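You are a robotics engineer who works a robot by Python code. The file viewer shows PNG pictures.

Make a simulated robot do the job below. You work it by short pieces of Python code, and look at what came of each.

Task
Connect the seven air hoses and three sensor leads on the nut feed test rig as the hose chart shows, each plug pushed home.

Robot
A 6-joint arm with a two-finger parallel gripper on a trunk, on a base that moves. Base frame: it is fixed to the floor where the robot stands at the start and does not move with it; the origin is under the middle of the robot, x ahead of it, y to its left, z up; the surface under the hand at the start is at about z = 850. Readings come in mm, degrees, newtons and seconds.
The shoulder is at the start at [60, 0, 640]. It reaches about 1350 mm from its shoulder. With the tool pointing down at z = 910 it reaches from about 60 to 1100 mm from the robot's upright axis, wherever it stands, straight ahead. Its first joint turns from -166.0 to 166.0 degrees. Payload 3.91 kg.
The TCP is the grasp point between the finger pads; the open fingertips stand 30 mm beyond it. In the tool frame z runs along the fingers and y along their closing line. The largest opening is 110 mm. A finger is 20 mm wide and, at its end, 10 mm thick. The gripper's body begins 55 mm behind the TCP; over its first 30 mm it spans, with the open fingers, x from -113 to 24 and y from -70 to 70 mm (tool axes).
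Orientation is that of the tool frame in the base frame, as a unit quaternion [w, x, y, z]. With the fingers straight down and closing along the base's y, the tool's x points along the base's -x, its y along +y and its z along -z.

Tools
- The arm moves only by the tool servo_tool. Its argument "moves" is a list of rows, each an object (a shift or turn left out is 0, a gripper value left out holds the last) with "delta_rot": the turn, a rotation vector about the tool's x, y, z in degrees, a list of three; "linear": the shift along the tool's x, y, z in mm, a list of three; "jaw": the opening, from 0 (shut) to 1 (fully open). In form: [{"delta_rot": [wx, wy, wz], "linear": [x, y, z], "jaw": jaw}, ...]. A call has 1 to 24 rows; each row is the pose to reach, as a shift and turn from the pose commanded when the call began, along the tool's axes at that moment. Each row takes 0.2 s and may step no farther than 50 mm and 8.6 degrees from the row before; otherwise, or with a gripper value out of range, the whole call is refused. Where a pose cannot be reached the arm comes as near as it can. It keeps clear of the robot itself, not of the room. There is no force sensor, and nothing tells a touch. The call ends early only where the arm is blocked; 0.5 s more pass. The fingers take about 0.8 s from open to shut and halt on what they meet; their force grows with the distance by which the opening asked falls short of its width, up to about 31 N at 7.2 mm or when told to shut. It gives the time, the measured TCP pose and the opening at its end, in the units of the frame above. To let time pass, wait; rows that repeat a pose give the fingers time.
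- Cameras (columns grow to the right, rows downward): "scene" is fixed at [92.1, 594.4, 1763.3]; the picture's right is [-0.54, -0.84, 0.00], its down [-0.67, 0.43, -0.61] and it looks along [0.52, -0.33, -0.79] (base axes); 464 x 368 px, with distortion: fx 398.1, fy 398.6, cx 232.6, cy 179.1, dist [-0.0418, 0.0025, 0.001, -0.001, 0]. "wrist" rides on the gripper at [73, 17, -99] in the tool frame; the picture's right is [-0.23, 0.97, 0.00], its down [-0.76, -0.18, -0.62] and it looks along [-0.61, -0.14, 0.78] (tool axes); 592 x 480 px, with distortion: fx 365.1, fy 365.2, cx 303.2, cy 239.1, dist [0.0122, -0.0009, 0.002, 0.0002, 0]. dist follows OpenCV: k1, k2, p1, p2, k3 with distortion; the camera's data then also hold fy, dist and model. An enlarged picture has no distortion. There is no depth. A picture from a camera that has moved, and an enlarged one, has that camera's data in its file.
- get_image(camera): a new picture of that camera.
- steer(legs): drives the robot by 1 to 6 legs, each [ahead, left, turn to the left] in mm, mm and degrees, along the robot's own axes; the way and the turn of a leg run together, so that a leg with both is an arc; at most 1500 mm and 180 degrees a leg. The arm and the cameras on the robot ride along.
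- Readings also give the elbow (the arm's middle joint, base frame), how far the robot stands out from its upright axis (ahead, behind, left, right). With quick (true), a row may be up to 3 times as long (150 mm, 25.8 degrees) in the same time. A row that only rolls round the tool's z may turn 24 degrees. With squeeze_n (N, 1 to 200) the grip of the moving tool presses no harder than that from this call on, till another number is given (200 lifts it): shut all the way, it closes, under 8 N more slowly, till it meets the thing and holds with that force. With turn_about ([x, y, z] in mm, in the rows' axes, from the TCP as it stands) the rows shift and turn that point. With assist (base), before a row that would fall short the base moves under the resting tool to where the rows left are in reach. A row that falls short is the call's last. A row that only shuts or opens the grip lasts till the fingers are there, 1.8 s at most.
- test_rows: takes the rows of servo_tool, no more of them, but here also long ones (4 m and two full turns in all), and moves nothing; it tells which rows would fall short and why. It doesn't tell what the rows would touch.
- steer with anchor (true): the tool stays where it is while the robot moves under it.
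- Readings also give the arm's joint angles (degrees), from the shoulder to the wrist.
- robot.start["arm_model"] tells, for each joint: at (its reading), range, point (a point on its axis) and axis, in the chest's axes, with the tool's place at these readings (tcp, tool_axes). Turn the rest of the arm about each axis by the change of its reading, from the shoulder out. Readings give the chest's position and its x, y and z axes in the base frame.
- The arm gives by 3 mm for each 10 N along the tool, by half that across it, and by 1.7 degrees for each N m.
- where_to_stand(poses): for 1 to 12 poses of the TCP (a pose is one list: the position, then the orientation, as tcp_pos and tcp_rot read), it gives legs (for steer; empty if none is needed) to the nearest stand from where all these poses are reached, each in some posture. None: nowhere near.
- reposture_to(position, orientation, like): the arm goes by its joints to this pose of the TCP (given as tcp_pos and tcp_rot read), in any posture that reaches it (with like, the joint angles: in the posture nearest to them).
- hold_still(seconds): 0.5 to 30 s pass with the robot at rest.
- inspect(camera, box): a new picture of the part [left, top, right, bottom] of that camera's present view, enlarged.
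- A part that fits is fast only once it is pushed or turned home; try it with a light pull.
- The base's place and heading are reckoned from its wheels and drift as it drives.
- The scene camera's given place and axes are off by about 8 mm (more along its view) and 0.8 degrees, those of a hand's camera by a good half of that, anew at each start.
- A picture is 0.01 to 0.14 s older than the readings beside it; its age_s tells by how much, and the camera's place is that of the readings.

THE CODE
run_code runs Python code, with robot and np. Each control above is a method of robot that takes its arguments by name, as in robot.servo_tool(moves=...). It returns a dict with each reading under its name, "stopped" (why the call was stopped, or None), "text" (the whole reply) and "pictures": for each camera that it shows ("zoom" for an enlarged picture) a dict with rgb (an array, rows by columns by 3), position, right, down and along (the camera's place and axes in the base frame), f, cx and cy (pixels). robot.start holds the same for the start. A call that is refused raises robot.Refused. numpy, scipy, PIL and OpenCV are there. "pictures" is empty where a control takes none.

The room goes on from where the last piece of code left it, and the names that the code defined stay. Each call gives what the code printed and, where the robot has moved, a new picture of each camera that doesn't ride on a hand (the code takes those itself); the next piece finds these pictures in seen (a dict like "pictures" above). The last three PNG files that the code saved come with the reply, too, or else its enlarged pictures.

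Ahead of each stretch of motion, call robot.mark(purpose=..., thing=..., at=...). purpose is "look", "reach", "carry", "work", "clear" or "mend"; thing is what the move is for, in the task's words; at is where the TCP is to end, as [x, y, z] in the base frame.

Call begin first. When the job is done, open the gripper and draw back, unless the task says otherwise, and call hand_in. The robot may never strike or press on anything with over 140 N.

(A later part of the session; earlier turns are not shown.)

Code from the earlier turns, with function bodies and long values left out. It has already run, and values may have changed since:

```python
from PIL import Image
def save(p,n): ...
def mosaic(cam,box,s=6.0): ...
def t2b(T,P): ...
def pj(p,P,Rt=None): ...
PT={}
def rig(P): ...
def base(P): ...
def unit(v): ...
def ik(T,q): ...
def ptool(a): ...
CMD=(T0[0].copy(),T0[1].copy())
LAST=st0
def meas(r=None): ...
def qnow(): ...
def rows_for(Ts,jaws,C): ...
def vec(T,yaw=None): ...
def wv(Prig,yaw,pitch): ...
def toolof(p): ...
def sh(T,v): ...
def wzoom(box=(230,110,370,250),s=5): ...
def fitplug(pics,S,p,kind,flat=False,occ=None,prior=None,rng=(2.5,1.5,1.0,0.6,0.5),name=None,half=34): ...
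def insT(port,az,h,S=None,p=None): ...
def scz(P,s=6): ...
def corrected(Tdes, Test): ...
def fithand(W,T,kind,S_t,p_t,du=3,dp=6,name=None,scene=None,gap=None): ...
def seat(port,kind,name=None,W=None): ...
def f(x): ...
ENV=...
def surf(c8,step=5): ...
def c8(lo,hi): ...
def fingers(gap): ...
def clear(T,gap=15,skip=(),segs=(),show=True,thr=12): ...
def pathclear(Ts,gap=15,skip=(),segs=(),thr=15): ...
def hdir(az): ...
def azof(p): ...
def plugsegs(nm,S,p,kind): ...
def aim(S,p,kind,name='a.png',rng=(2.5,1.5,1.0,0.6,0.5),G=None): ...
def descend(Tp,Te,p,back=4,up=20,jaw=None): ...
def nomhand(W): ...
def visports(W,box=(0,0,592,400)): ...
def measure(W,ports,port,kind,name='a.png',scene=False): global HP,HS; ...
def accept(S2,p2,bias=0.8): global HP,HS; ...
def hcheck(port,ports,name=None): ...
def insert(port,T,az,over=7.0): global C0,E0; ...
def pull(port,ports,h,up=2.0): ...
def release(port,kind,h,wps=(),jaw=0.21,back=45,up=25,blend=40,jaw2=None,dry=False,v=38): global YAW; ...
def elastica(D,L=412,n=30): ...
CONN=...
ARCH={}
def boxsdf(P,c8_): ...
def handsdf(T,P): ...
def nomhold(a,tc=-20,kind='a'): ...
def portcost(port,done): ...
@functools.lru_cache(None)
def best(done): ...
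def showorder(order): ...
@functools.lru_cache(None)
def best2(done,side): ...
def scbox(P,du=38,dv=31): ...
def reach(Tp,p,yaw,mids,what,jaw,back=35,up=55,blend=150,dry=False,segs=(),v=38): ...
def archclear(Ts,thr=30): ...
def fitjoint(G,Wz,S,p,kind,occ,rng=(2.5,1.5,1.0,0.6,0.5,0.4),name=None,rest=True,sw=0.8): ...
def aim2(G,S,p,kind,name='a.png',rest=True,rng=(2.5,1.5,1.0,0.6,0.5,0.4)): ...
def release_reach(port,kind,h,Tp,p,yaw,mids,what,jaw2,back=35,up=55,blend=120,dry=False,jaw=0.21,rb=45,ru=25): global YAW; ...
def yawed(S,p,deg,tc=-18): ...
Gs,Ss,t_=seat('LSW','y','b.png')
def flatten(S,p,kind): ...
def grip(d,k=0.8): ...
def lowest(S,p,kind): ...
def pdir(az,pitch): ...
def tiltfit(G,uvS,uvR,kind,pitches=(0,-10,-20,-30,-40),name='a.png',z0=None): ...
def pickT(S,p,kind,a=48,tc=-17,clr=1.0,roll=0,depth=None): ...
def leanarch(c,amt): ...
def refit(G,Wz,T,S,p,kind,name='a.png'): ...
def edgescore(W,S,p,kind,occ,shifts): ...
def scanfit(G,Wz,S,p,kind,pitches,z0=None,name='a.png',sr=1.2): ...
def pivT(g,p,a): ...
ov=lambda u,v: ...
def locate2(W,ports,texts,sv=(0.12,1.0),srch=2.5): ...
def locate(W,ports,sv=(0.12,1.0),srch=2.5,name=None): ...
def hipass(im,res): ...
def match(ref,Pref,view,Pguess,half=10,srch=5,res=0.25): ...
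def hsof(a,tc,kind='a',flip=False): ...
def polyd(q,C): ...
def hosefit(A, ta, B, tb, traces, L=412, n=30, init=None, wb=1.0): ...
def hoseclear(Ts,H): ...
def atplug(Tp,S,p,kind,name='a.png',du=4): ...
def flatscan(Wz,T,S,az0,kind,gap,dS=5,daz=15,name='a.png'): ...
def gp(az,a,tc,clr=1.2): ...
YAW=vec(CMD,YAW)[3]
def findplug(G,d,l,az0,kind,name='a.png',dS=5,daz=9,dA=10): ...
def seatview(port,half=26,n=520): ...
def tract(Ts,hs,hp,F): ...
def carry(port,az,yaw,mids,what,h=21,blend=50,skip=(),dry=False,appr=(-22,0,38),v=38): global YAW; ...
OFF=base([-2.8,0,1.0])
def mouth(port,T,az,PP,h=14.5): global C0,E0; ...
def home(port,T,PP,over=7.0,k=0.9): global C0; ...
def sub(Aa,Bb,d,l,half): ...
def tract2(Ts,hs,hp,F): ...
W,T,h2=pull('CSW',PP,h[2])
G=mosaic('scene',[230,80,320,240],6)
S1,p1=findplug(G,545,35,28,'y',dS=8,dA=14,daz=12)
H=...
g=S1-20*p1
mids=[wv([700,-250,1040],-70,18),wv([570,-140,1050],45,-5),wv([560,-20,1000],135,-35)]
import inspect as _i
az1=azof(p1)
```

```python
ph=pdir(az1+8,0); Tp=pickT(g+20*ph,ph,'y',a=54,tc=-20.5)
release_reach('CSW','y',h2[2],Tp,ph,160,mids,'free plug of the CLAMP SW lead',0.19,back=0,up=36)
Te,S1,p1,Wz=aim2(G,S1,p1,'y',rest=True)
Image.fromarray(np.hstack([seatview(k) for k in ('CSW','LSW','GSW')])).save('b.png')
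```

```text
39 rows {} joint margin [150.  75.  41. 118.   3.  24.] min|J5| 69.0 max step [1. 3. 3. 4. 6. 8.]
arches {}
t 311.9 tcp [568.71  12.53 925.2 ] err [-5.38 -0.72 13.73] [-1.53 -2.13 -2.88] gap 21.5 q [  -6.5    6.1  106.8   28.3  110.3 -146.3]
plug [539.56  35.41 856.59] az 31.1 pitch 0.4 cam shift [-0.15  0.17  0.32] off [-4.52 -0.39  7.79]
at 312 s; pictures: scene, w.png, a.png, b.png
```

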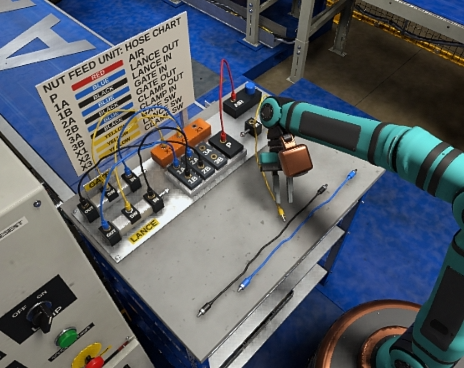

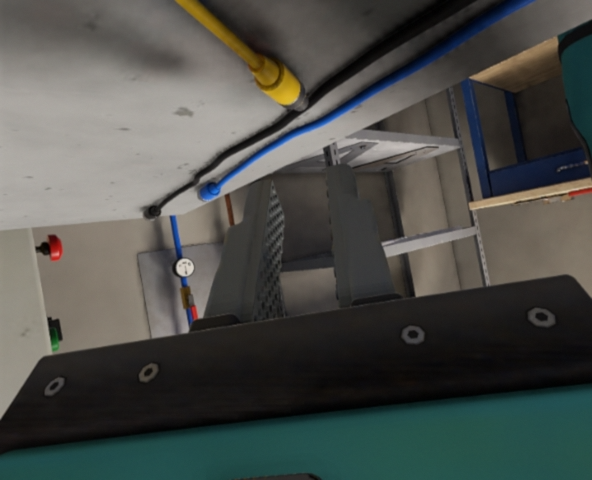

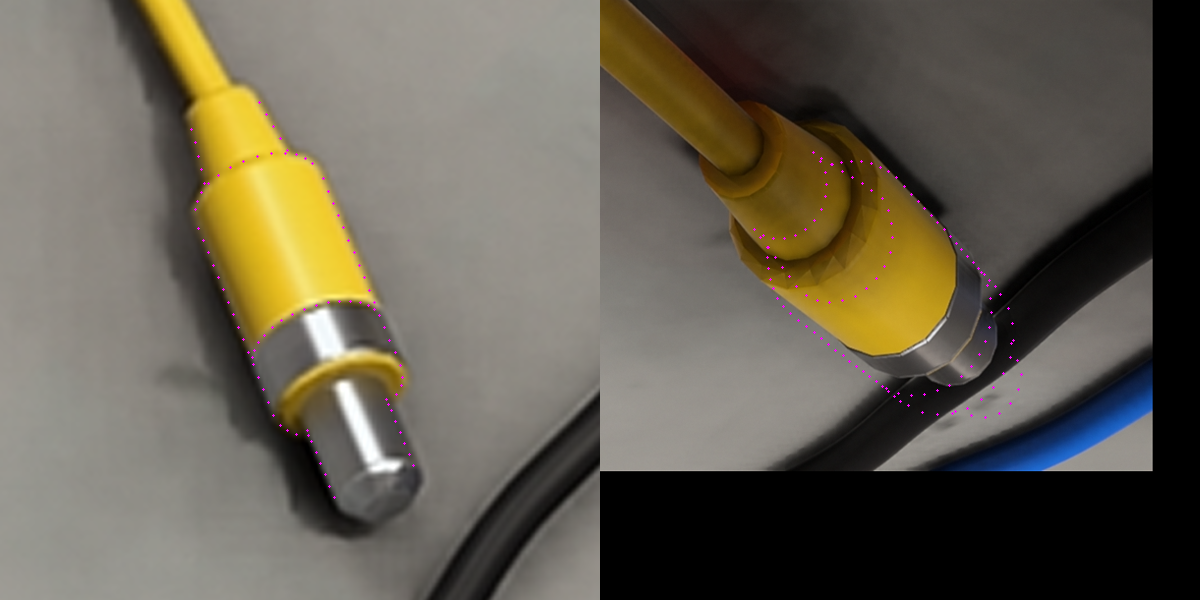

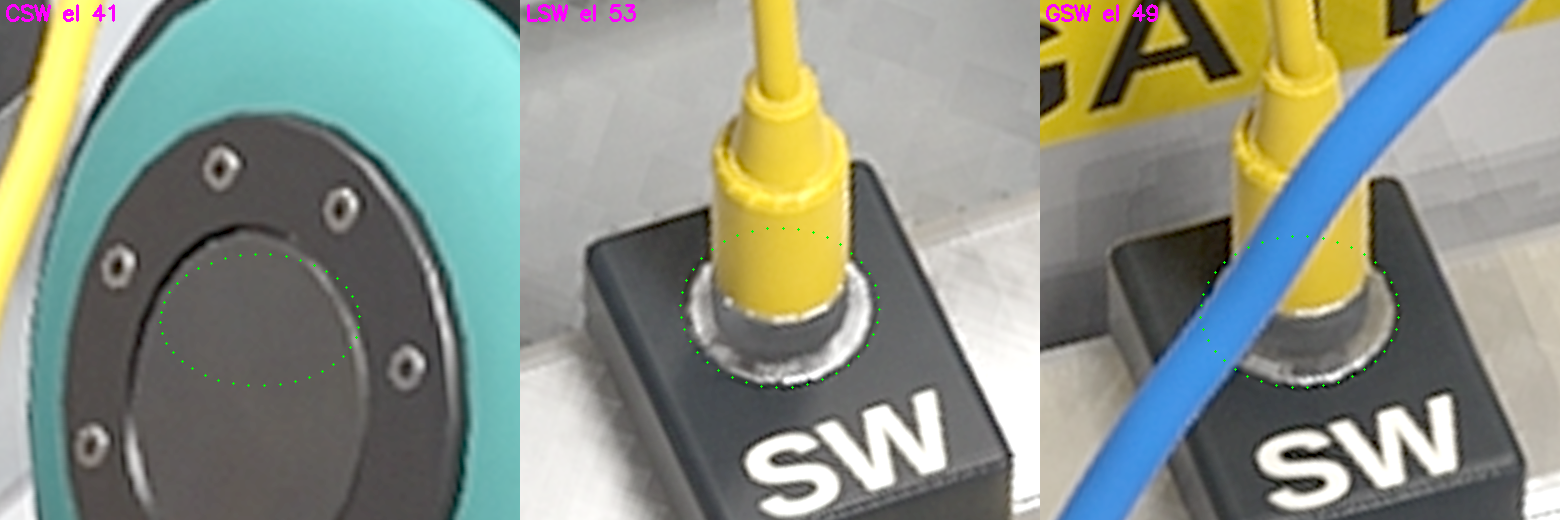

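```python
CMD_req=CMD
M=meas(); CMD=(M[0],M[1]-OFF)
def tst(Ts):
    r=robot.test_rows(moves=rows_for(Ts,[None]*len(Ts),CMD)); return r['text']
print(tst([CMD]))
for daz,a in [(8,54),(12,54),(15,54),(8,52),(12,53),(8,50)]:
    ph_=pdir(az1+daz,0); T_=pickT(g+20*ph_,ph_,'y',a=a,tc=-20.5)
    print(daz,a,ik(T_,qnow()).round(1),tst([sh(T_,-OFF+[0,0,20]),sh(T_,-OFF)]))
```

```text
every row is in reach
8 54 [  -7.     9.4  109.    27.1  108.7 -150.3] would fall short: row 1, 2 (row 1: the arm would meet the robot's body; short by 28.0 mm and 4.0 degrees; no clear posture reaches the last pose from here; it does with the base 100.0 mm ahead and 0.0 to the left; it does with the tool turned by [8.0, -4.0, -12.0] degrees about the base axes; with assist the robot looks for a place from which the rows are in reach)
12 54 [  -6.1    8.8  109.8   29.3  107.3 -147.9] every row is in reach
15 54 [  -5.4    8.3  110.5   30.9  106.2 -146.1] every row is in reach
8 52 [  -7.3    8.8  109.1   26.4  107.4 -150.1] would fall short: row 1 (row 1: the arm would meet the robot's body; short by 21.0 mm and 2.0 degrees; another posture of the arm reaches the last pose; with assist the robot looks for a place from which the rows are in reach)
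12 53 [  -6.2    8.5  109.9   28.9  106.6 -147.8] every row is in reach
8 50 [  -7.5    8.2  109.2   25.6  106.  -150. ] every row is in reach
at 312 s; pictures: scene
```

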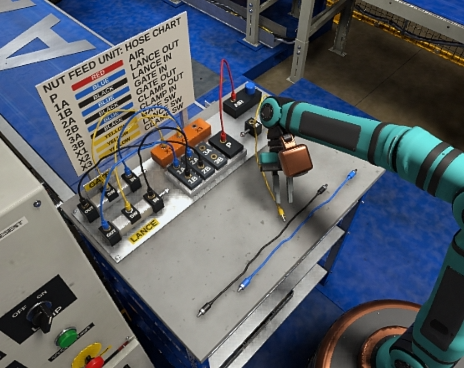

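```python
YAW=vec(CMD,155)[3]; print(vec(CMD,155)[3:])
Te,S1,p1,Wz=aim2(G,S1,p1,'y',rest=True)
az1=azof(p1); g=S1-20*p1
ph=pdir(az1+13,0); Tp=pickT(g+20*ph,ph,'y',a=54,tc=-20.5)
tgt=corrected(Tp,Te); print(tst([sh(tgt,[0,0,20]),tgt]), handsdf(Tp,H[:-4]).min())
```

```text
[151.88  -0.22 -51.39]
plug [539.04  36.23 858.08] az 31.7 pitch 3.7 cam shift [-0.69 -0.81 -0.61] off [-3.78 -1.    0.5 ]
every row is in reach 17.005645865659375
at 312 s; pictures: scene, w.png, a.png
```

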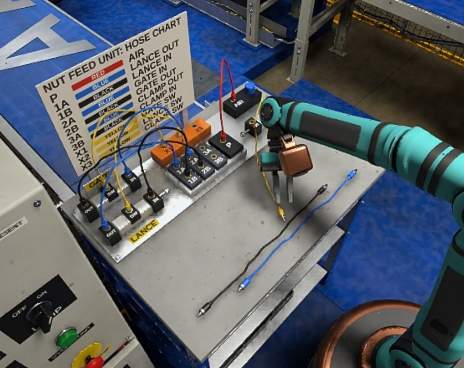

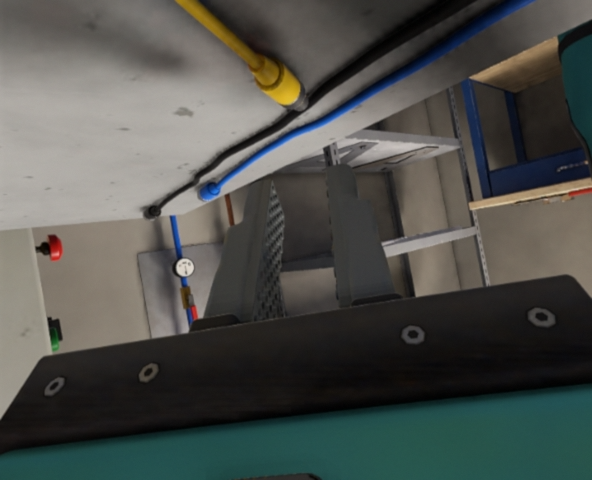

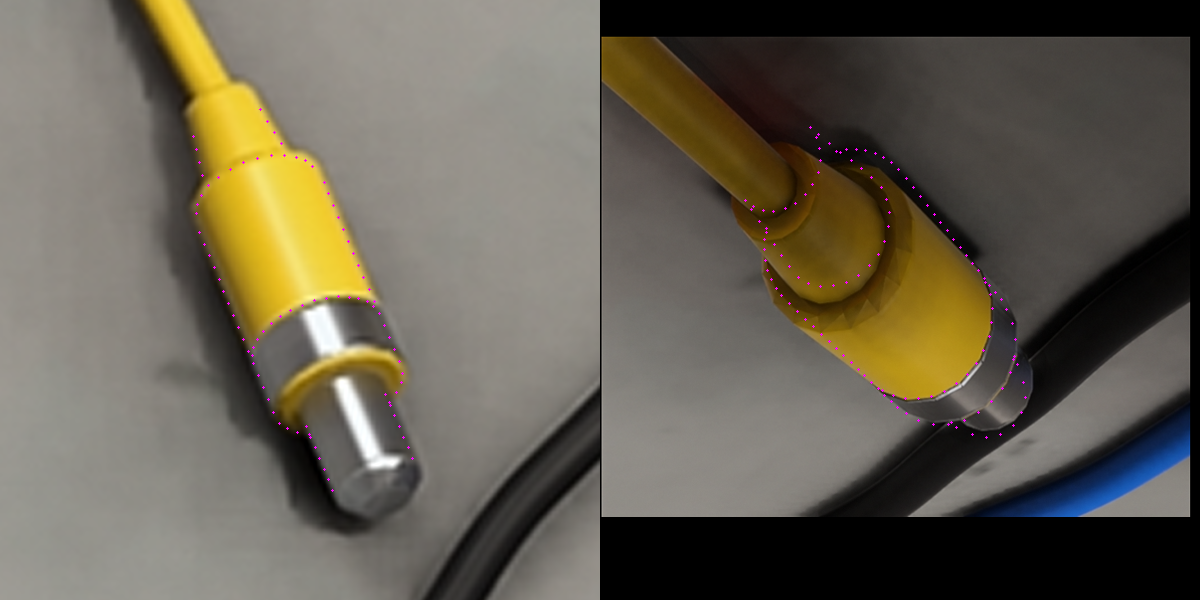

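```python
G=scz(base([545,32,857]))
S1,p1=findplug(G,539.5,35.5,31,'y',dS=4,dA=4,daz=6)
print(rig(S1),azof(p1),p1)
Te,S2,p2,Wz=aim2(G,S1,p1,'y',rest=True,rng=(4,3,2.5,1.5,1.0,0.6,0.5,0.4),name='b.png')
```

```text
plug (score 1.97) [539.73  35.43 856.45] az 31.1
[539.73  35.43 856.45] 31.07572954103632 [-0.96  0.3   0.  ]
plug [539.49  35.58 856.75] az 30.6 pitch 0.5 cam shift [-0.21 -1.32 -1.62] off [-3.3  -1.51 -0.51]
at 312 s; pictures: a.png, w.png, b.png
```

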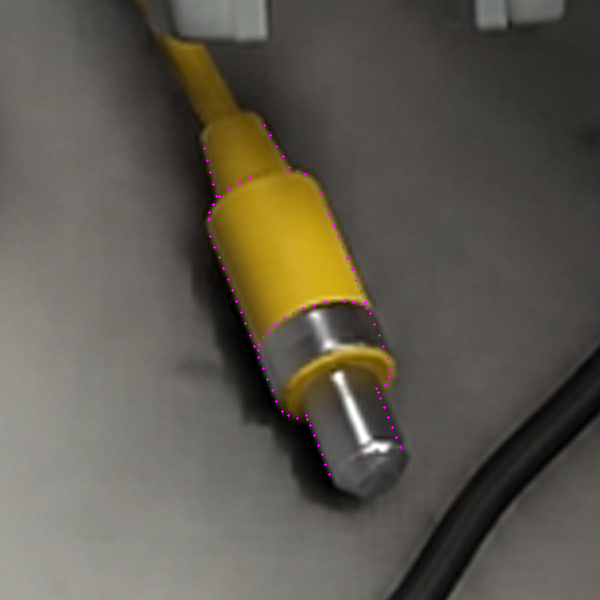

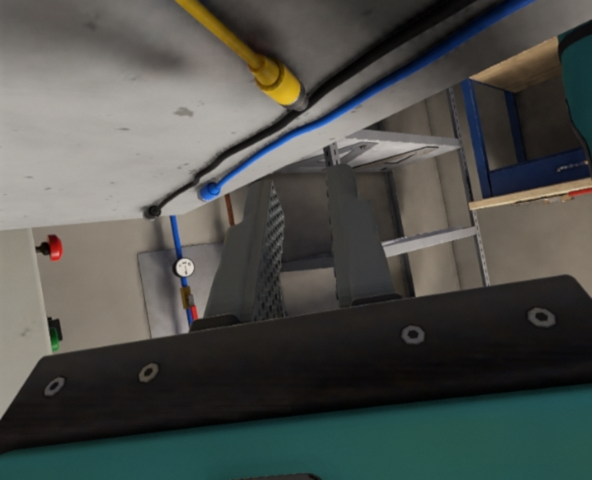

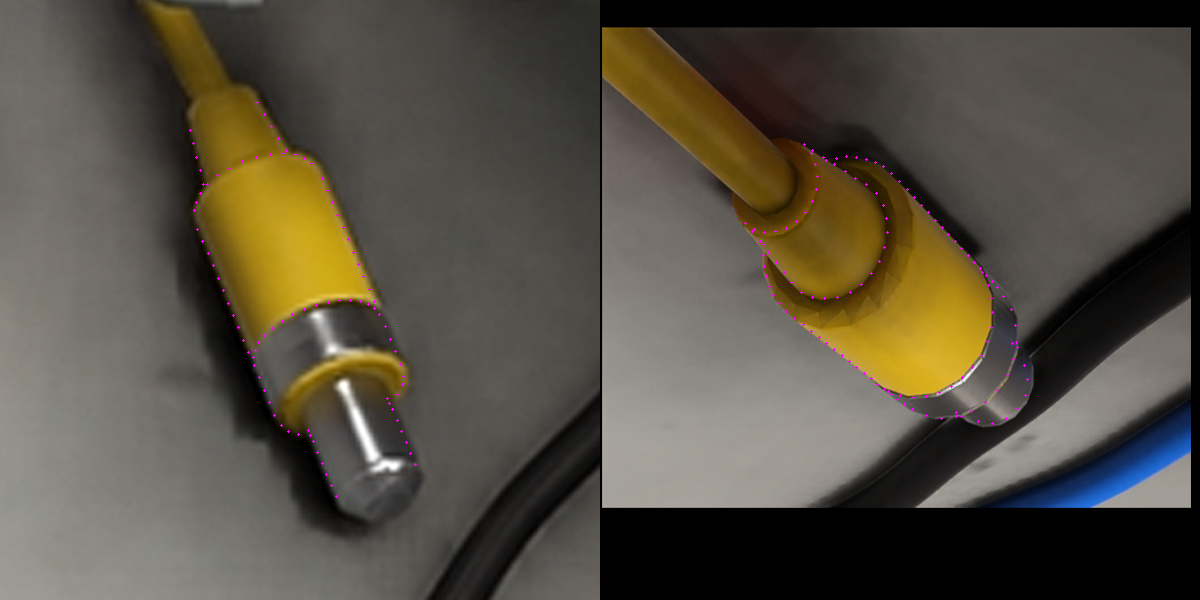

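```python
S1,p1=S2,p2; az1=azof(p1); g=S1-20*p1
ph=pdir(az1+13,0); Tp=pickT(g+20*ph,ph,'y',a=54,tc=-20.5)
tgt=corrected(Tp,Te); t=tst([sh(tgt,[0,0,20]),tgt,sh(tgt,[-2,0,0]),sh(tgt,[0,2,2])]); print(t)
if t.startswith('every'):
    descend(Tp,Te,ph,back=0,jaw=0.22); print(LAST['text'].count('short'))
    d=atplug(Tp,S1,p1,'y')
```

```text
every row is in reach
t 313.2 tcp [572.32  11.33 876.9 ] err [-1.36 -2.56 -0.21] [-0.01  0.34 -0.04] gap 24.0 q [  -5.9    8.5  110.    29.9  107.3 -147.1]
0
score 2.97 plug is off by (side, up) 0.17 -0.54 dir [0.66 0.47 0.35]
at 313 s; pictures: scene, a.png
```

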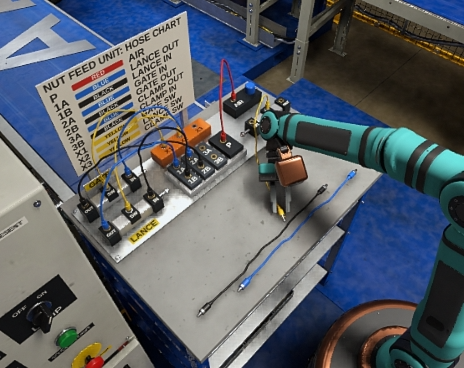

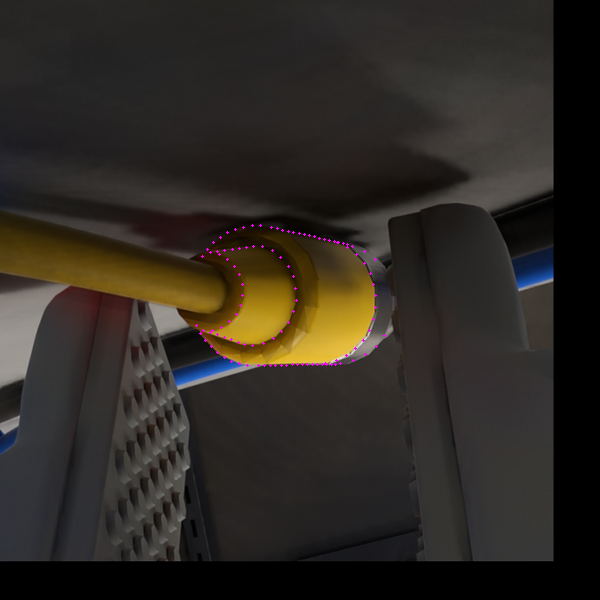

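```python
HS,HP=(g+20*ph-Tp[1])@Tp[0],ph@Tp[0]
grip(d)
Wz=wzoom(); T=nomhand(Wz); S2,p2=fithand(Wz,T,'y',HS,HP,name='a.png',dp=3); print(HS,S2,HP,p2)
```

```text
t 313.8 tcp [571.81  13.   875.8 ] err [-1.8  -0.77 -0.88] [-0.01  0.34 -0.04] gap 12.1 q [  -5.9    8.6  109.9   29.9  107.2 -147.1]
grid a 55.5 u -0.45 y 0.0 score 2.49 (alt a 52.5: 2.03) -> a 55.0 S [-6.95  0.14 43.27] side 0.5
[-6.66 -0.   43.23] [-6.95  0.14 43.27] [-0.59 -0.    0.81] [-0.57  0.01  0.82]
at 314 s; pictures: scene, a.png
```

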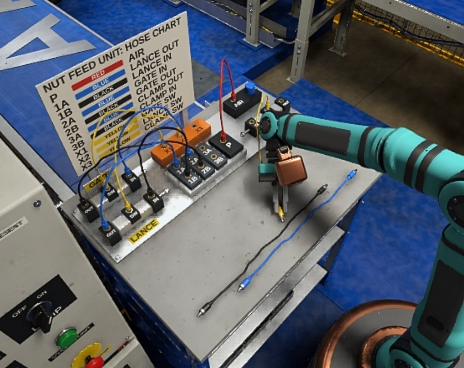

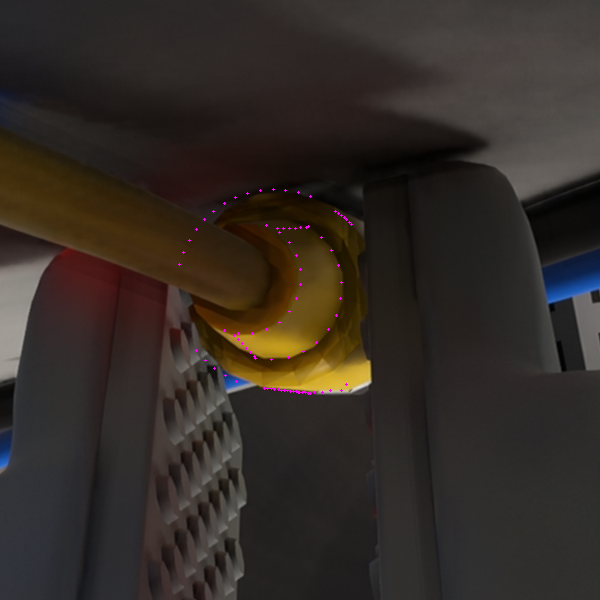

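```python
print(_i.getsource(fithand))
Gs=scz(t2b(T,HS)); Wz=wzoom(); T=nomhand(Wz); Wz['dv']=np.r_[0,0,0,(CMD[1]+base([-3.3,-1.5,-0.5])-T[1])]; T=toolof(Wz)
S2,p2=fithand(Wz,T,'y',HS,HP,name='a.png',dp=3,scene=Gs); print(S2,p2)
print({k:rig(v).round() [::3] for k,v in ARCH.items() if k=='P'})
```

```text
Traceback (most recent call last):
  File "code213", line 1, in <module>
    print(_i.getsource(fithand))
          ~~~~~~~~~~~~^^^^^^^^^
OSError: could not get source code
at 314 s; pictures: none, as the robot has not moved
```

```python
Gs=scz(t2b(T,HS)); Wz=wzoom(); T=nomhand(Wz); Wz['dv']=np.r_[0,0,0,(CMD[1]+base([-3.3,-1.5,-0.5])-T[1])]; T=toolof(Wz)
S2,p2=fithand(Wz,T,'y',HS,HP,name='a.png',dp=3,scene=Gs); print(S2,p2)
print(ARCH.keys(), CONN)
print({k:rig(v).round() [::2] for k,v in ARCH.items() if k=='P'})
```

```text
grid a 55.5 u -0.45 y 0.0 score 2.50 (alt a 52.5: 2.03) -> a 54.9 S [-7.28  0.26 43.7 ] side 0.9
[-7.28  0.26 43.7 ] [-0.58  0.02  0.82]
dict_keys(['X1', 'X2', 'X3', 'P', '1A', '1B', '2A', '2B', '3A', '3B']) {'X1': ('X1', 'GSW'), 'X2': ('X2', 'LSW'), 'X3': ('X3', 'CSW'), 'P': ('P', 'AIR'), '1A': ('1A', 'LOUT'), '1B': ('1B', 'LIN'), '2A': ('2A', 'GIN'), '2B': ('2B', 'GOUT'), '3A': ('3A', 'COUT'), '3B': ('3B', 'CIN')}
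{'P': array([[ 828.,  -27.,  934.],
       [ 831.,  -27.,  961.],
       [ 837.,  -29.,  988.],
       [ 844.,  -34., 1014.],
       [ 854.,  -43., 1038.],
       [ 867.,  -57., 1057.],
       [ 876.,  -80., 1068.],
       [ 882., -106., 1070.],
       [ 900., -126., 1072.],
       [ 924., -139., 1070.],
       [ 947., -149., 1059.],
       [ 960., -156., 1037.],
       [ 960., -164., 1010.],
       [ 951., -172.,  985.],
       [ 941., -178.,  961.],
       [ 935., -180.,  934.]])}
at 314 s; pictures: a.png
```

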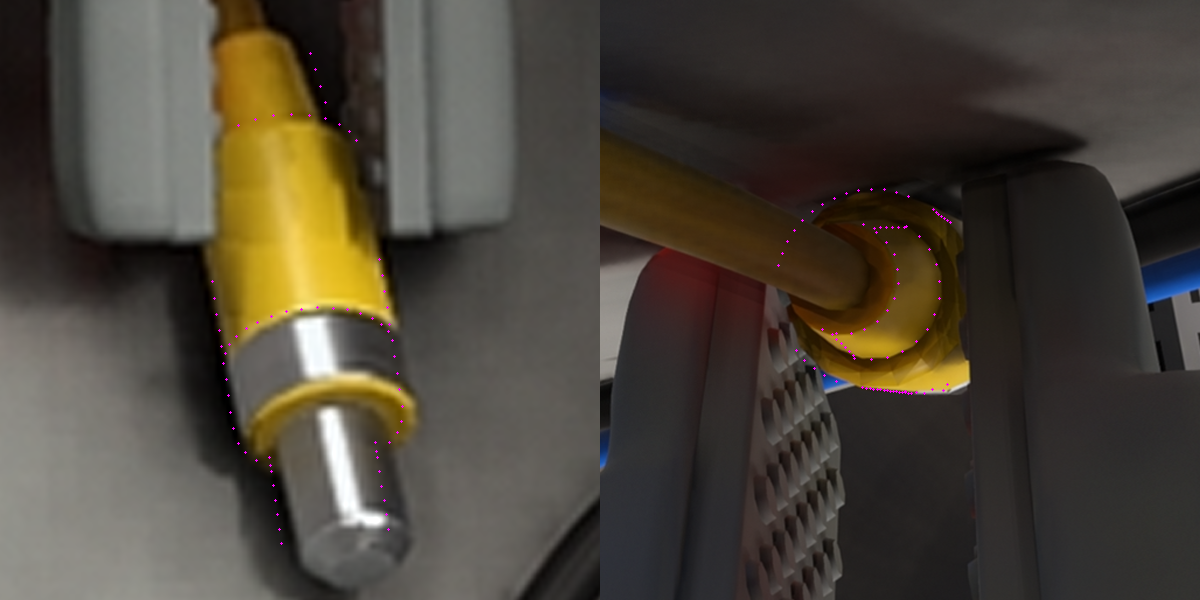

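```python
def fitfree(Wz,T,kind,hs,hp,Gs,name='a.png',sides=(0,-3,-6,3,6),rng=(1.2,0.8,0.6,0.5,0.4)):
    out=[]
    for sd in sides:
        p_=unit(hp+np.array([0,np.radians(sd),0])); s_=hs-20*hp+20*p_
        S_,P_,c=fitplug([Wz]+([Gs] if Gs is not None else []),t2b(T,s_),T[0]@p_,kind,occ=(T,LAST['finger_gap']),rng=rng)
        St,Pt=(S_-T[1])@T[0],P_@T[0]; out.append((St,Pt,S_,P_)); print(sd,'S',St,'a %.1f side %.1f'%(np.degrees(np.arctan2(Pt[2],-Pt[0])),np.degrees(Pt[1])),'grip y %.2f'%(St-20*Pt)[1],c)
    return out
o=fitfree(Wz,T,'y',HS,HP,Gs)
```

```text
0 S [-7.75  0.68 44.1 ] a 54.6 side 1.8 grip y 0.04 [[[ 47  46  45]
  [ 48  46  44]
  [ 48  47  45]
  ...
  [ 42  41  39]
  [ 42  41  39]
  [ 42  41  39]]

 [[ 48  47  45]
  [ 47  45  44]
  [ 49  48  46]
  ...
  [ 43  41  39]
  [ 42  41  39]
  [ 42  41  39]]

 [[ 48  46  44]
  [ 48  46  45]
  [ 49  47  46]
  ...
  [ 43  41  39]
  [ 42  41  39]
  [ 42  41  39]]

 ...

 [[  0   0   0]
  [  0   0   0]
  [  0   0   0]
  ...
  [120 115 111]
  [120 115 111]
  [120 115 111]]

 [[  0   0   0]
  [  0   0   0]
  [  0   0   0]
  ...
  [120 115 110]
  [120 115 110]
  [120 115 111]]

 [[  0   0   0]
  [  0   0   0]
  [  0   0   0]
  ...
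  [119 115 110]
  [119 115 110]
  [119 115 110]]]
-3 S [-7.53 -0.3  44.07] a 55.3 side -2.0 grip y 0.39 [[[ 48  47  45]
  [ 48  47  44]
  [ 48  47  45]
  ...
  [ 42  41  39]
  [ 42  41  39]
  [ 42  41  39]]

 [[ 47  47  44]
  [ 48  48  45]
  [ 48  47  45]
  ...
  [ 42  41  39]
  [ 42  41  39]
  [ 42  41  39]]

 [[ 46  46  43]
  [ 48  47  44]
  [ 47  45  44]
  ...
  [ 43  42  39]
  [ 43  41  39]
  [ 43  41  39]]

 ...

 [[  0   0   0]
  [  0   0   0]
  [  0   0   0]
  ...
  [120 116 111]
  [120 116 111]
  [120 116 111]]

 [[  0   0   0]
  [  0   0   0]
  [  0   0   0]
  ...
  [120 116 111]
  [120 116 111]
  [120 115 111]]

 [[  0   0   0]
  [  0   0   0]
  [  0   0   0]
  ...
  [120 116 111]
  [120 115 110]
  [120 115 110]]]
-6 S [-7.21 -1.49 44.15] a 56.2 side -4.9 grip y 0.21 [[[ 49  47  45]
  [ 48  46  45]
  [ 47  46  44]
  ...
  [ 42  41  38]
  [ 41  41  38]
  [ 41  41  38]]

 [[ 47  46  44]
  [ 48  47  45]
  [ 47  46  45]
  ...
  [ 42  42  39]
  [ 41  41  38]
  [ 41  41  38]]

 [[ 48  47  46]
  [ 47  46  45]
  [ 47  46  45]
  ...
  [ 42  42  39]
  [ 42  42  39]
  [ 42  42  39]]

 ...

 [[  0   0   0]
  [  0   0   0]
  [  0   0   0]
  ...
  [121 117 112]
  [121 117 112]
  [121 117 112]]

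 [[  0   0   0]
  [  0   0   0]
  [  0   0   0]
  ...
  [122 118 112]
  [121 117 112]
  [121 117 112]]

 [[  0   0   0]
  [  0   0   0]
  [  0   0   0]
  ...
  [122 118 113]
  [122 118 113]
  [122 117 113]]]
3 S [-7.89  0.93 44.18] a 54.4 side 2.4 grip y 0.11 [[[ 48  47  45]
  [ 47  47  44]
  [ 47  46  44]
  ...
  [ 42  41  39]
  [ 42  41  39]
  [ 42  41  39]]

 [[ 49  47  46]
  [ 47  46  44]
  [ 48  47  45]
  ...
  [ 42  41  39]
  [ 42  41  39]
  [ 42  41  39]]

 [[ 48  47  46]
  [ 47  45  43]
  [ 48  46  44]
  ...
  [ 42  41  39]
  [ 42  41  39]
  [ 42  41  39]]

 ...

 [[  0   0   0]
  [  0   0   0]
  [  0   0   0]
  ...
  [120 115 111]
  [120 115 110]
  [119 115 110]]

 [[  0   0   0]
  [  0   0   0]
  [  0   0   0]
  ...
  [119 115 110]
  [119 115 110]
  [119 114 110]]

 [[  0   0   0]
  [  0   0   0]
  [  0   0   0]
  ...
  [119 115 110]
  [119 115 110]
  [119 115 110]]]
6 S [-7.89  0.93 44.16] a 54.4 side 2.4 grip y 0.11 [[[ 48  47  45]
  [ 47  47  44]
  [ 47  46  44]
  ...
  [ 42  41  39]
  [ 42  41  39]
  [ 42  41  39]]

 [[ 49  47  46]
  [ 47  46  44]
  [ 48  47  45]
  ...
  [ 42  41  39]
  [ 42  41  39]
  [ 42  41  39]]

 [[ 49  47  46]
  [ 47  45  43]
  [ 48  46  44]
  ...
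  [ 42  41  39]
  [ 42  41  39]
  [ 42  41  39]]

 ...

 [[  0   0   0]
  [  0   0   0]
  [  0   0   0]
  ...
  [120 115 111]
  [120 115 111]
  [119 115 110]]

 [[  0   0   0]
  [  0   0   0]
  [  0   0   0]
  ...
  [119 115 110]
  [119 115 110]
  [119 115 110]]

 [[  0   0   0]
  [  0   0   0]
  [  0   0   0]
  ...
  [119 115 110]
  [119 115 110]
  [119 115 110]]]
at 314 s; pictures: none, as the robot has not moved
```

```python
def fitfree(Wz,T,kind,hs,hp,Gs,name='a.png',sides=(3,-3,-6),rng=(1.2,0.8,0.6,0.5,0.4)):
    out=[]; tiles=[]
    for sd in sides:
        p_=unit(hp+np.array([0,np.radians(sd),0])); s_=hs-20*hp+20*p_
        S_,P_,c=fitplug([Wz]+([Gs] if Gs is not None else []),t2b(T,s_),T[0]@p_,kind,occ=(T,LAST['finger_gap']),rng=rng,half=28)
        St,Pt=(S_-T[1])@T[0],P_@T[0]; out.append((St,Pt)); tiles.append(c); print(sd,'S',St,'a %.1f side %.1f'%(np.degrees(np.arctan2(Pt[2],-Pt[0])),np.degrees(Pt[1])),'grip y %.2f'%(St-20*Pt)[1])
    Image.fromarray(np.vstack(tiles)).save(name); return out
o=fitfree(Wz,T,'y',HS,HP,Gs,sides=(3,6))
print('hand az',azof(unit(T[0]@HP)), [azof(T[0]@x[1]) for x in o])
S_,P_=findplug(Gs,539.5+1,35.5+3,38,'y',dS=5,dA=4,daz=9,name='b.png')
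```

```text
3 S [-7.89  0.93 44.18] a 54.4 side 2.4 grip y 0.11
6 S [-7.89  0.93 44.16] a 54.4 side 2.4 grip y 0.11
hand az 43.861775516336515 [np.float64(41.49846280454369), np.float64(41.50225482164253)]
plug (score 1.83) [540.78  39.37 856.45] az 40.9
at 314 s; pictures: a.png, b.png
```

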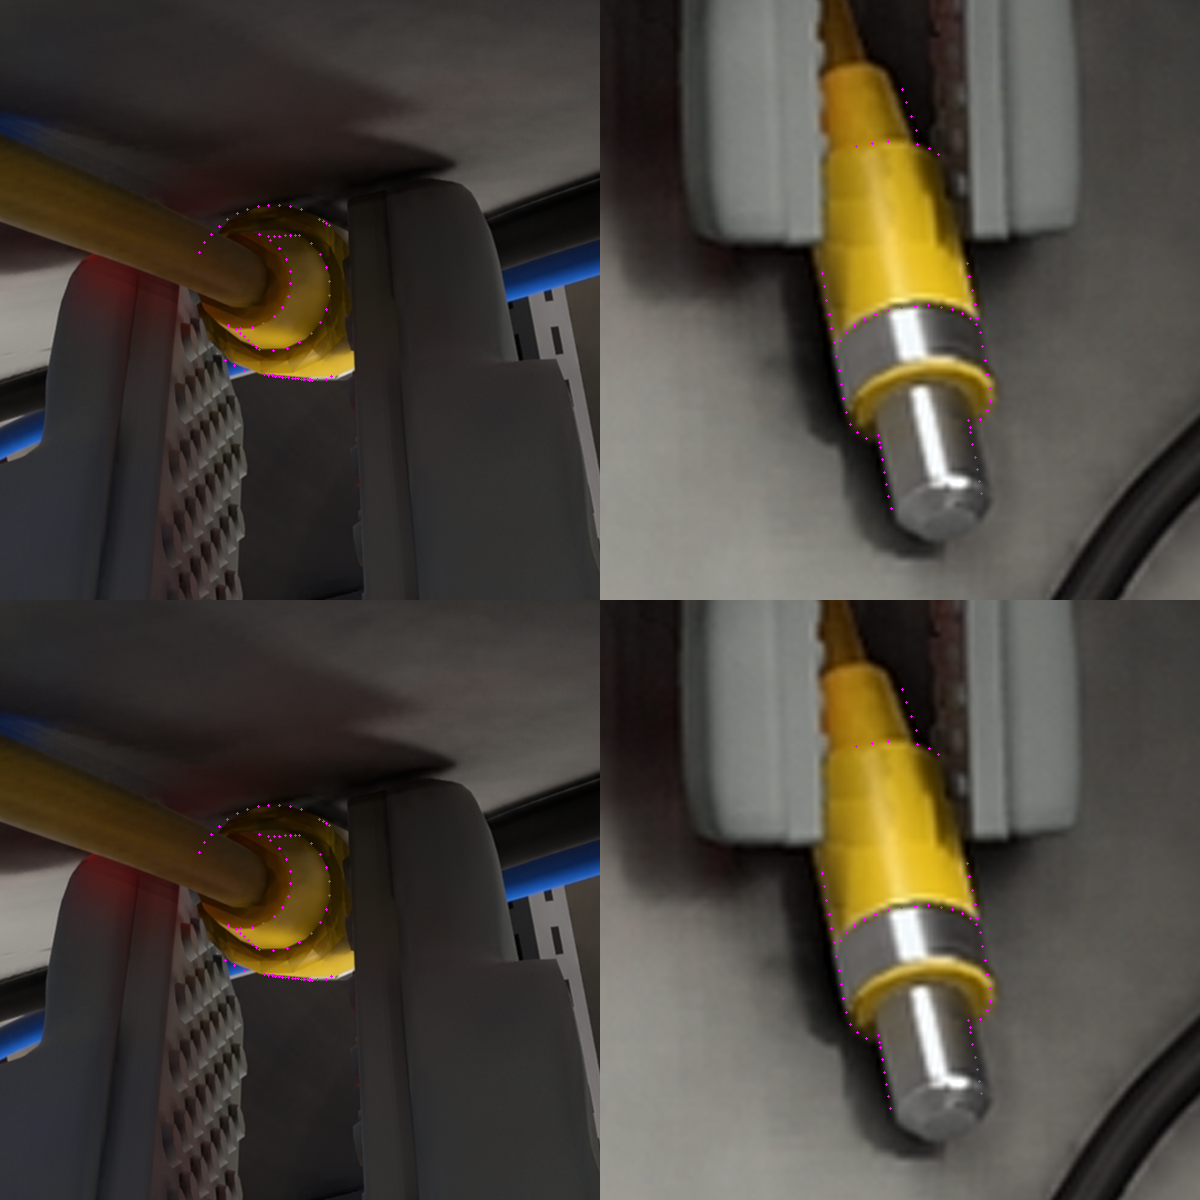

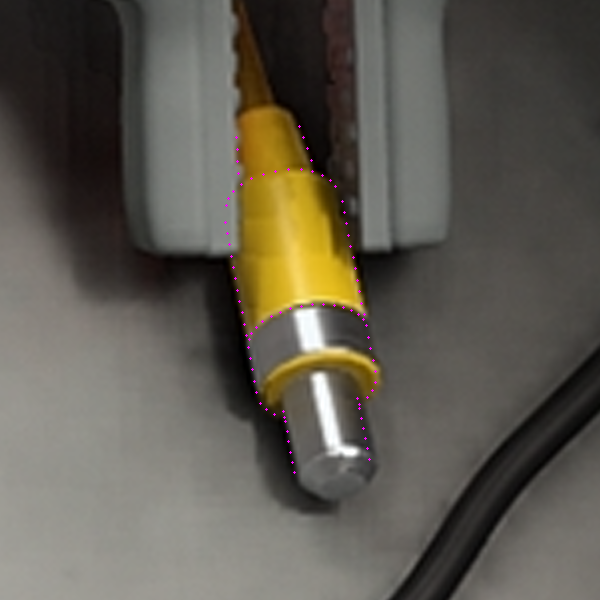

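```python
HS=np.array([-7.3,0,43.9]); HP=ptool(55.0)
c=vec(CMD,YAW); print(rig(c[:3]),c[3:])
for az in (18,22,26):
    Tq=insT('X3',az,0); print(az,rig(Tq[1]),vec(Tq,172)[3:]); clear(insT('X3',az,-1),14); archclear([insT('X3',az,h) for h in (0,21,60,100,130)])
mids=[c+[0,0,45,0,0,14],wv([620,20,1010],158,-10),wv([730,45,1075],168,22)]
Ts=carry('X3',22,172,mids,'x',blend=60,appr=(0,0,105),dry=True)
print(tst(Ts[:24])); print(tst(Ts[len(Ts)//2::2]))
```

```text
[573.61  13.77 876.68] [149.97   0.06 -54.03]
18 [917.81  -2.12 937.95] [175.84   0.    35.  ]
{('copper', 'valves'): 5.9, ('fing', 'X'): 8.3}
arches {'X2': (29, 0), 'P': (-4, 0), '2A': (15, 0)}
22 [918.27  -0.86 937.95] [171.84   0.    35.  ]
{('copper', 'valves'): 5.9, ('fing', 'X'): 8.3}
arches {'X2': (26, 0), 'P': (1, 0), '2A': (13, 0), '2B': (22, 0)}
26 [918.81   0.36 937.95] [167.84  -0.    35.  ]
{('copper', 'plug 2B'): 5.7, ('copper', 'valves'): 5.9, ('fing', 'X'): 8.3}
arches {'X2': (23, 0), 'P': (6, 0), '1B': (25, 0), '2A': (12, 1), '2B': (11, 0)}
20 rows {('fing', 'table'): (12.6, 0)} joint margin [142.  84.  38. 136.   9.  23.] min|J5| 48.0 max step [2. 3. 3. 5. 5. 2.]
arches {'X2': (30, 19), 'P': (4, 18), '2A': (15, 19), '2B': (25, 19)}
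[[ 574.   14.  890.  150.    0.  -50.]
 [ 583.   15.  939.  152.    0.  -34.]
 [ 607.   18.  985.  156.    0.  -18.]
 [ 645.   26. 1024.  160.    0.   -3.]
 [ 698.   38. 1056.  165.    0.   13.]
 [ 768.   35. 1072.  169.    0.   24.]
 [ 841.   18. 1068.  170.    0.   28.]
 [ 910.    2. 1050.  172.    0.   32.]
 [ 921.   -1.  987.  172.    0.   35.]]
{('copper', 'valves'): 5.9, ('fing', 'X'): 8.3}
arches {'X2': (26, 0), 'P': (1, 0), '2A': (13, 0), '2B': (22, 0)}
every row is in reach
every row is in reach
at 314 s; pictures: scene
```

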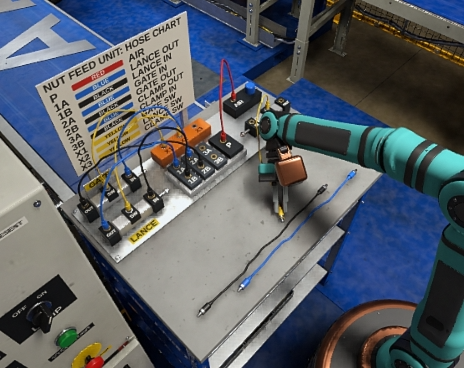

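```python
mids=[c+[0,0,45,0,0,14],wv([620,22,1010],158,-10),wv([730,55,1078],166,22)]
W,PP=carry('X3',24,170,mids,'free plug of the CLAMP SW lead',blend=60,appr=(0,0,110))
print('short' in LAST['text'])
save(mosaic('scene',[60,20,330,240],4),'a.png')
```

```text
20 rows {('fing', 'table'): (12.7, 0)} joint margin [141.  84.  38. 136.   9.  26.] min|J5| 48.0 max step [2. 3. 3. 5. 5. 2.]
arches {'X2': (29, 19), 'P': (6, 19), '2A': (14, 19), '2B': (19, 19)}
t 319.3 tcp [919.98  -3.05 955.6 ] err [-1.35 -2.8  -2.35] [ 0.07  0.15 -0.19] gap 12.0 q [ -18.4   15.9   86.1  -21.5   48.3 -141.2]
{}
False
at 319 s; pictures: scene, b.png, a.png
```

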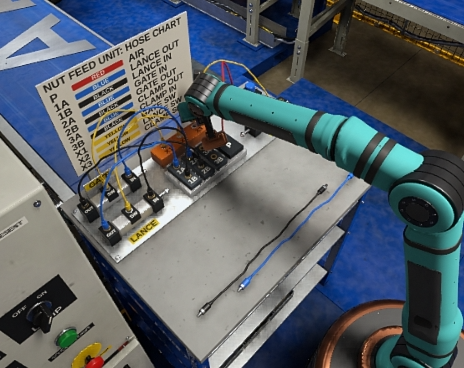

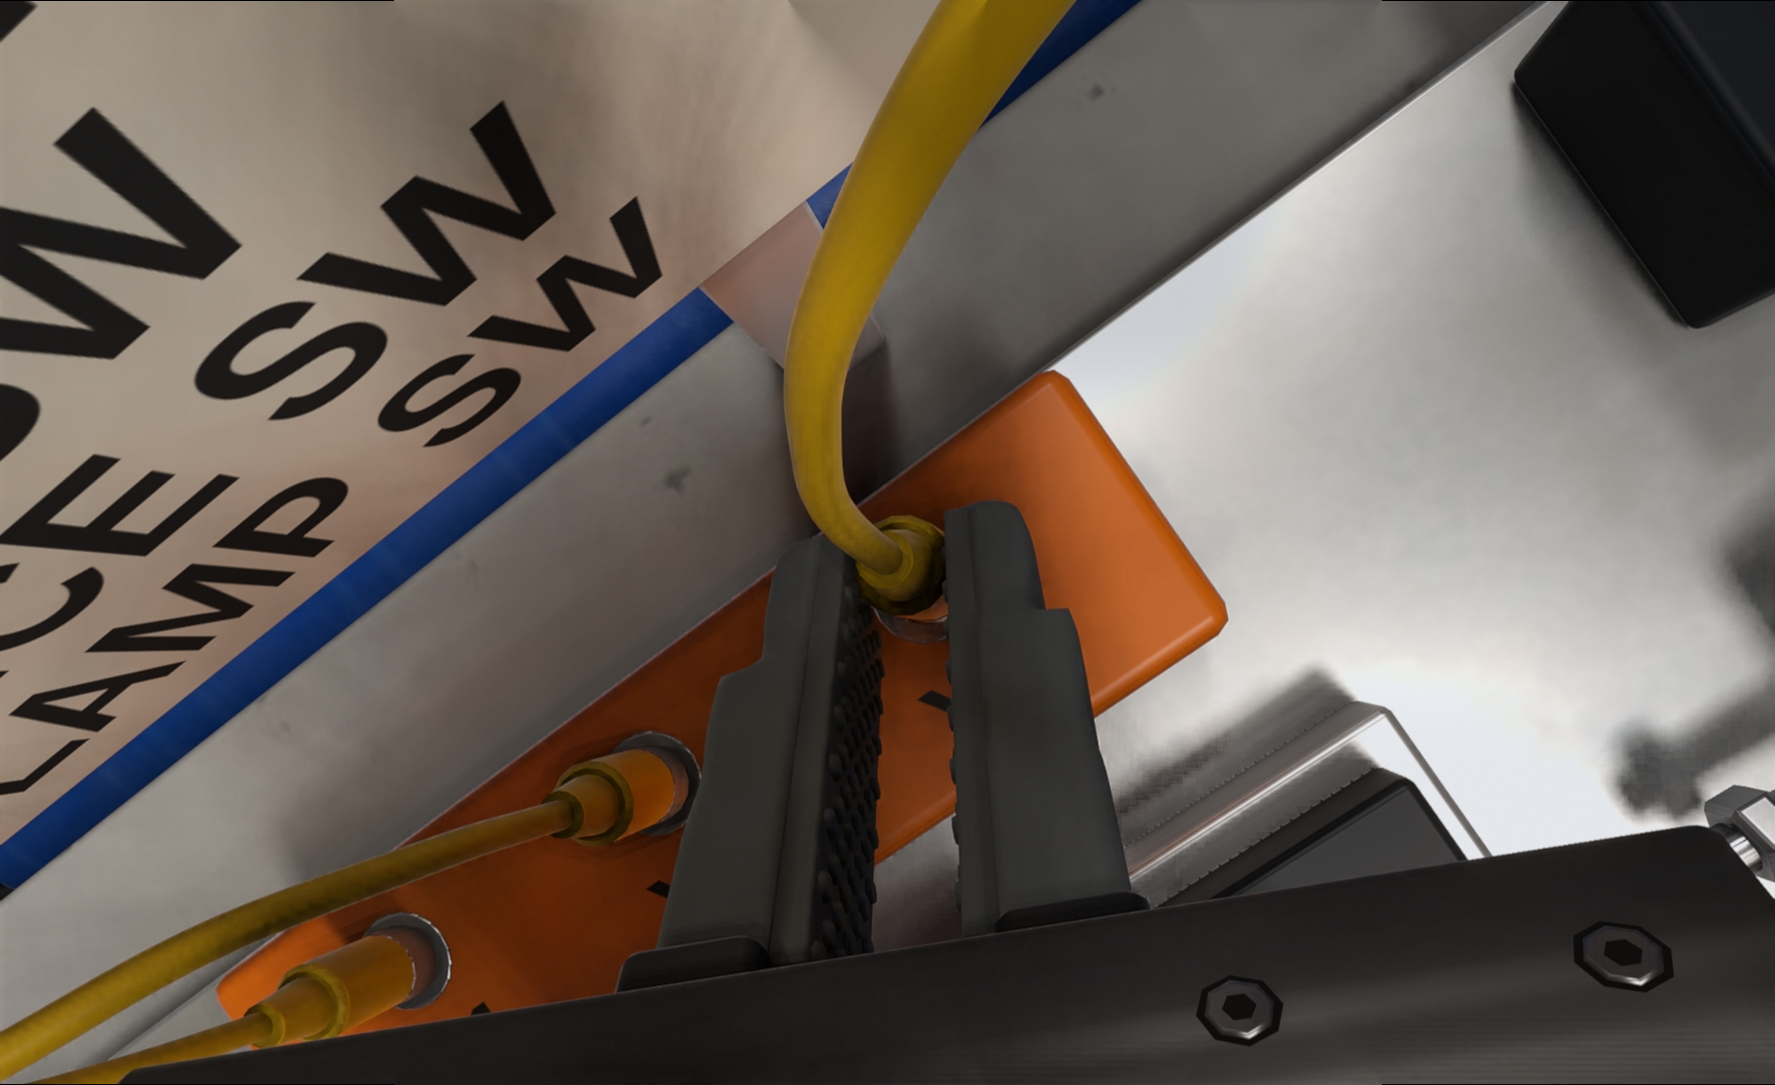

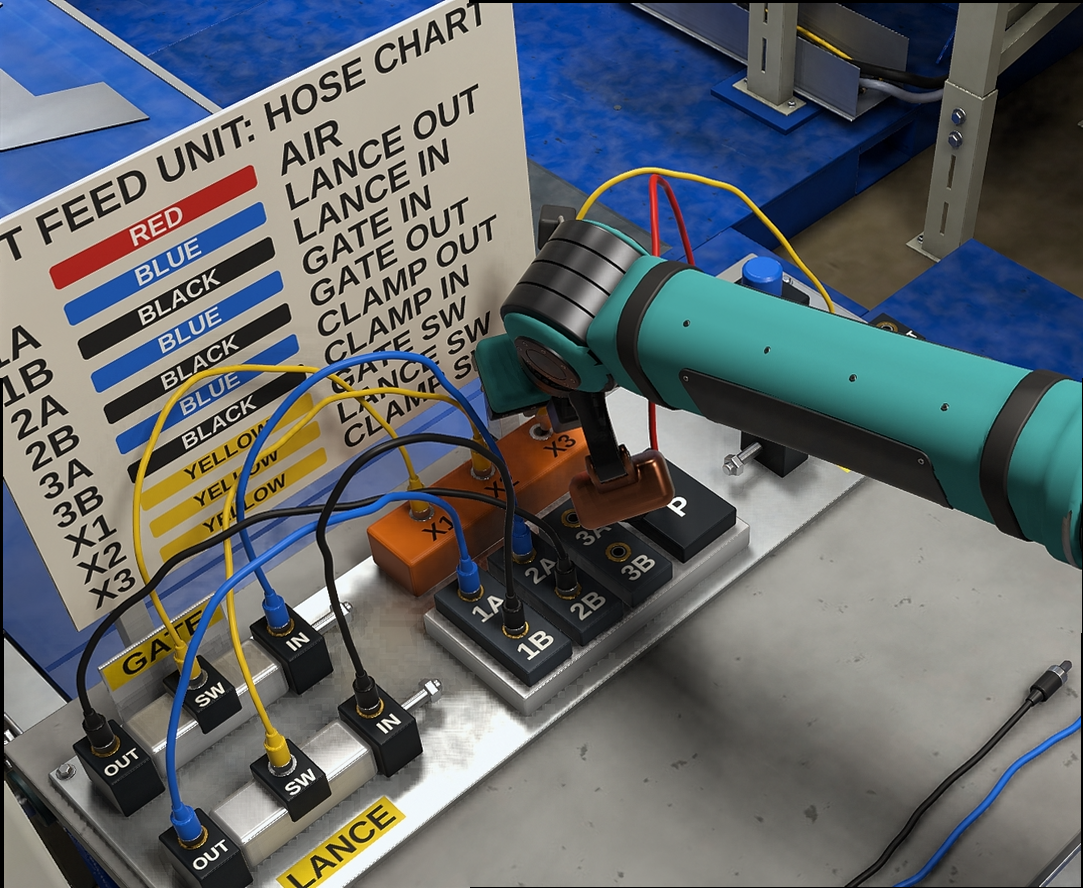

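```python
print(ENV)
Gs=scz(PT['X3']+[0,0,10]); uv=pj(Gs,PT['X3']+[0,0,10]).astype(int); k=Gs['f']/1250; print(uv,k,Gs['rgb'].shape)
Image.fromarray(Gs['rgb'][max(0,uv[1]-100):uv[1]+100,max(0,uv[0]-100):uv[0]+100]).resize((900,900),Image.BICUBIC).save('a.png')
```

```text
{'table': [425, 1003, -325, 437, 700, 850.1], 'plate': [748, 961, -322, 426, 800, 858.3], 'mbase': [764, 875, -60, 167, 800, 878], 'valves': [768, 868, 17, 156, 800, 898.3], 'Pblk': [770, 864, -55, 2, 800, 898.3], 'X': [902, 953, -46, 152, 800, 898.3], 'AIRb': [896, 953, -276, -149, 800, 898.3], 'knob': [907, 943, -268, -232, 800, 935], 'lance': [793, 838, 236, 409, 800, 898.3], 'lsw': [798, 838, 305, 336, 800, 904.2], 'lrod': [806, 824, 196, 236, 800, 887], 'gate': [893, 938, 236, 409, 800, 898.3], 'gsw': [898, 938, 305, 336, 800, 904.2], 'grod': [906, 924, 196, 236, 800, 887], 'clamp': [792, 838, -303, -131, 800, 898.3], 'csw': [797, 838, -233, -202, 800, 904.2], 'crod': [806, 824, -131, -91, 800, 887], 'sign': [942, 950, 281, 369, 800, 942], 'chart': [982, 1000, -45, 360, 850, 1300], 'cab': [300, 1100, 480, 900, 0, 1500]}
[229 188] 1.9131200000000002 (374, 464, 3)
at 319 s; pictures: a.png
```

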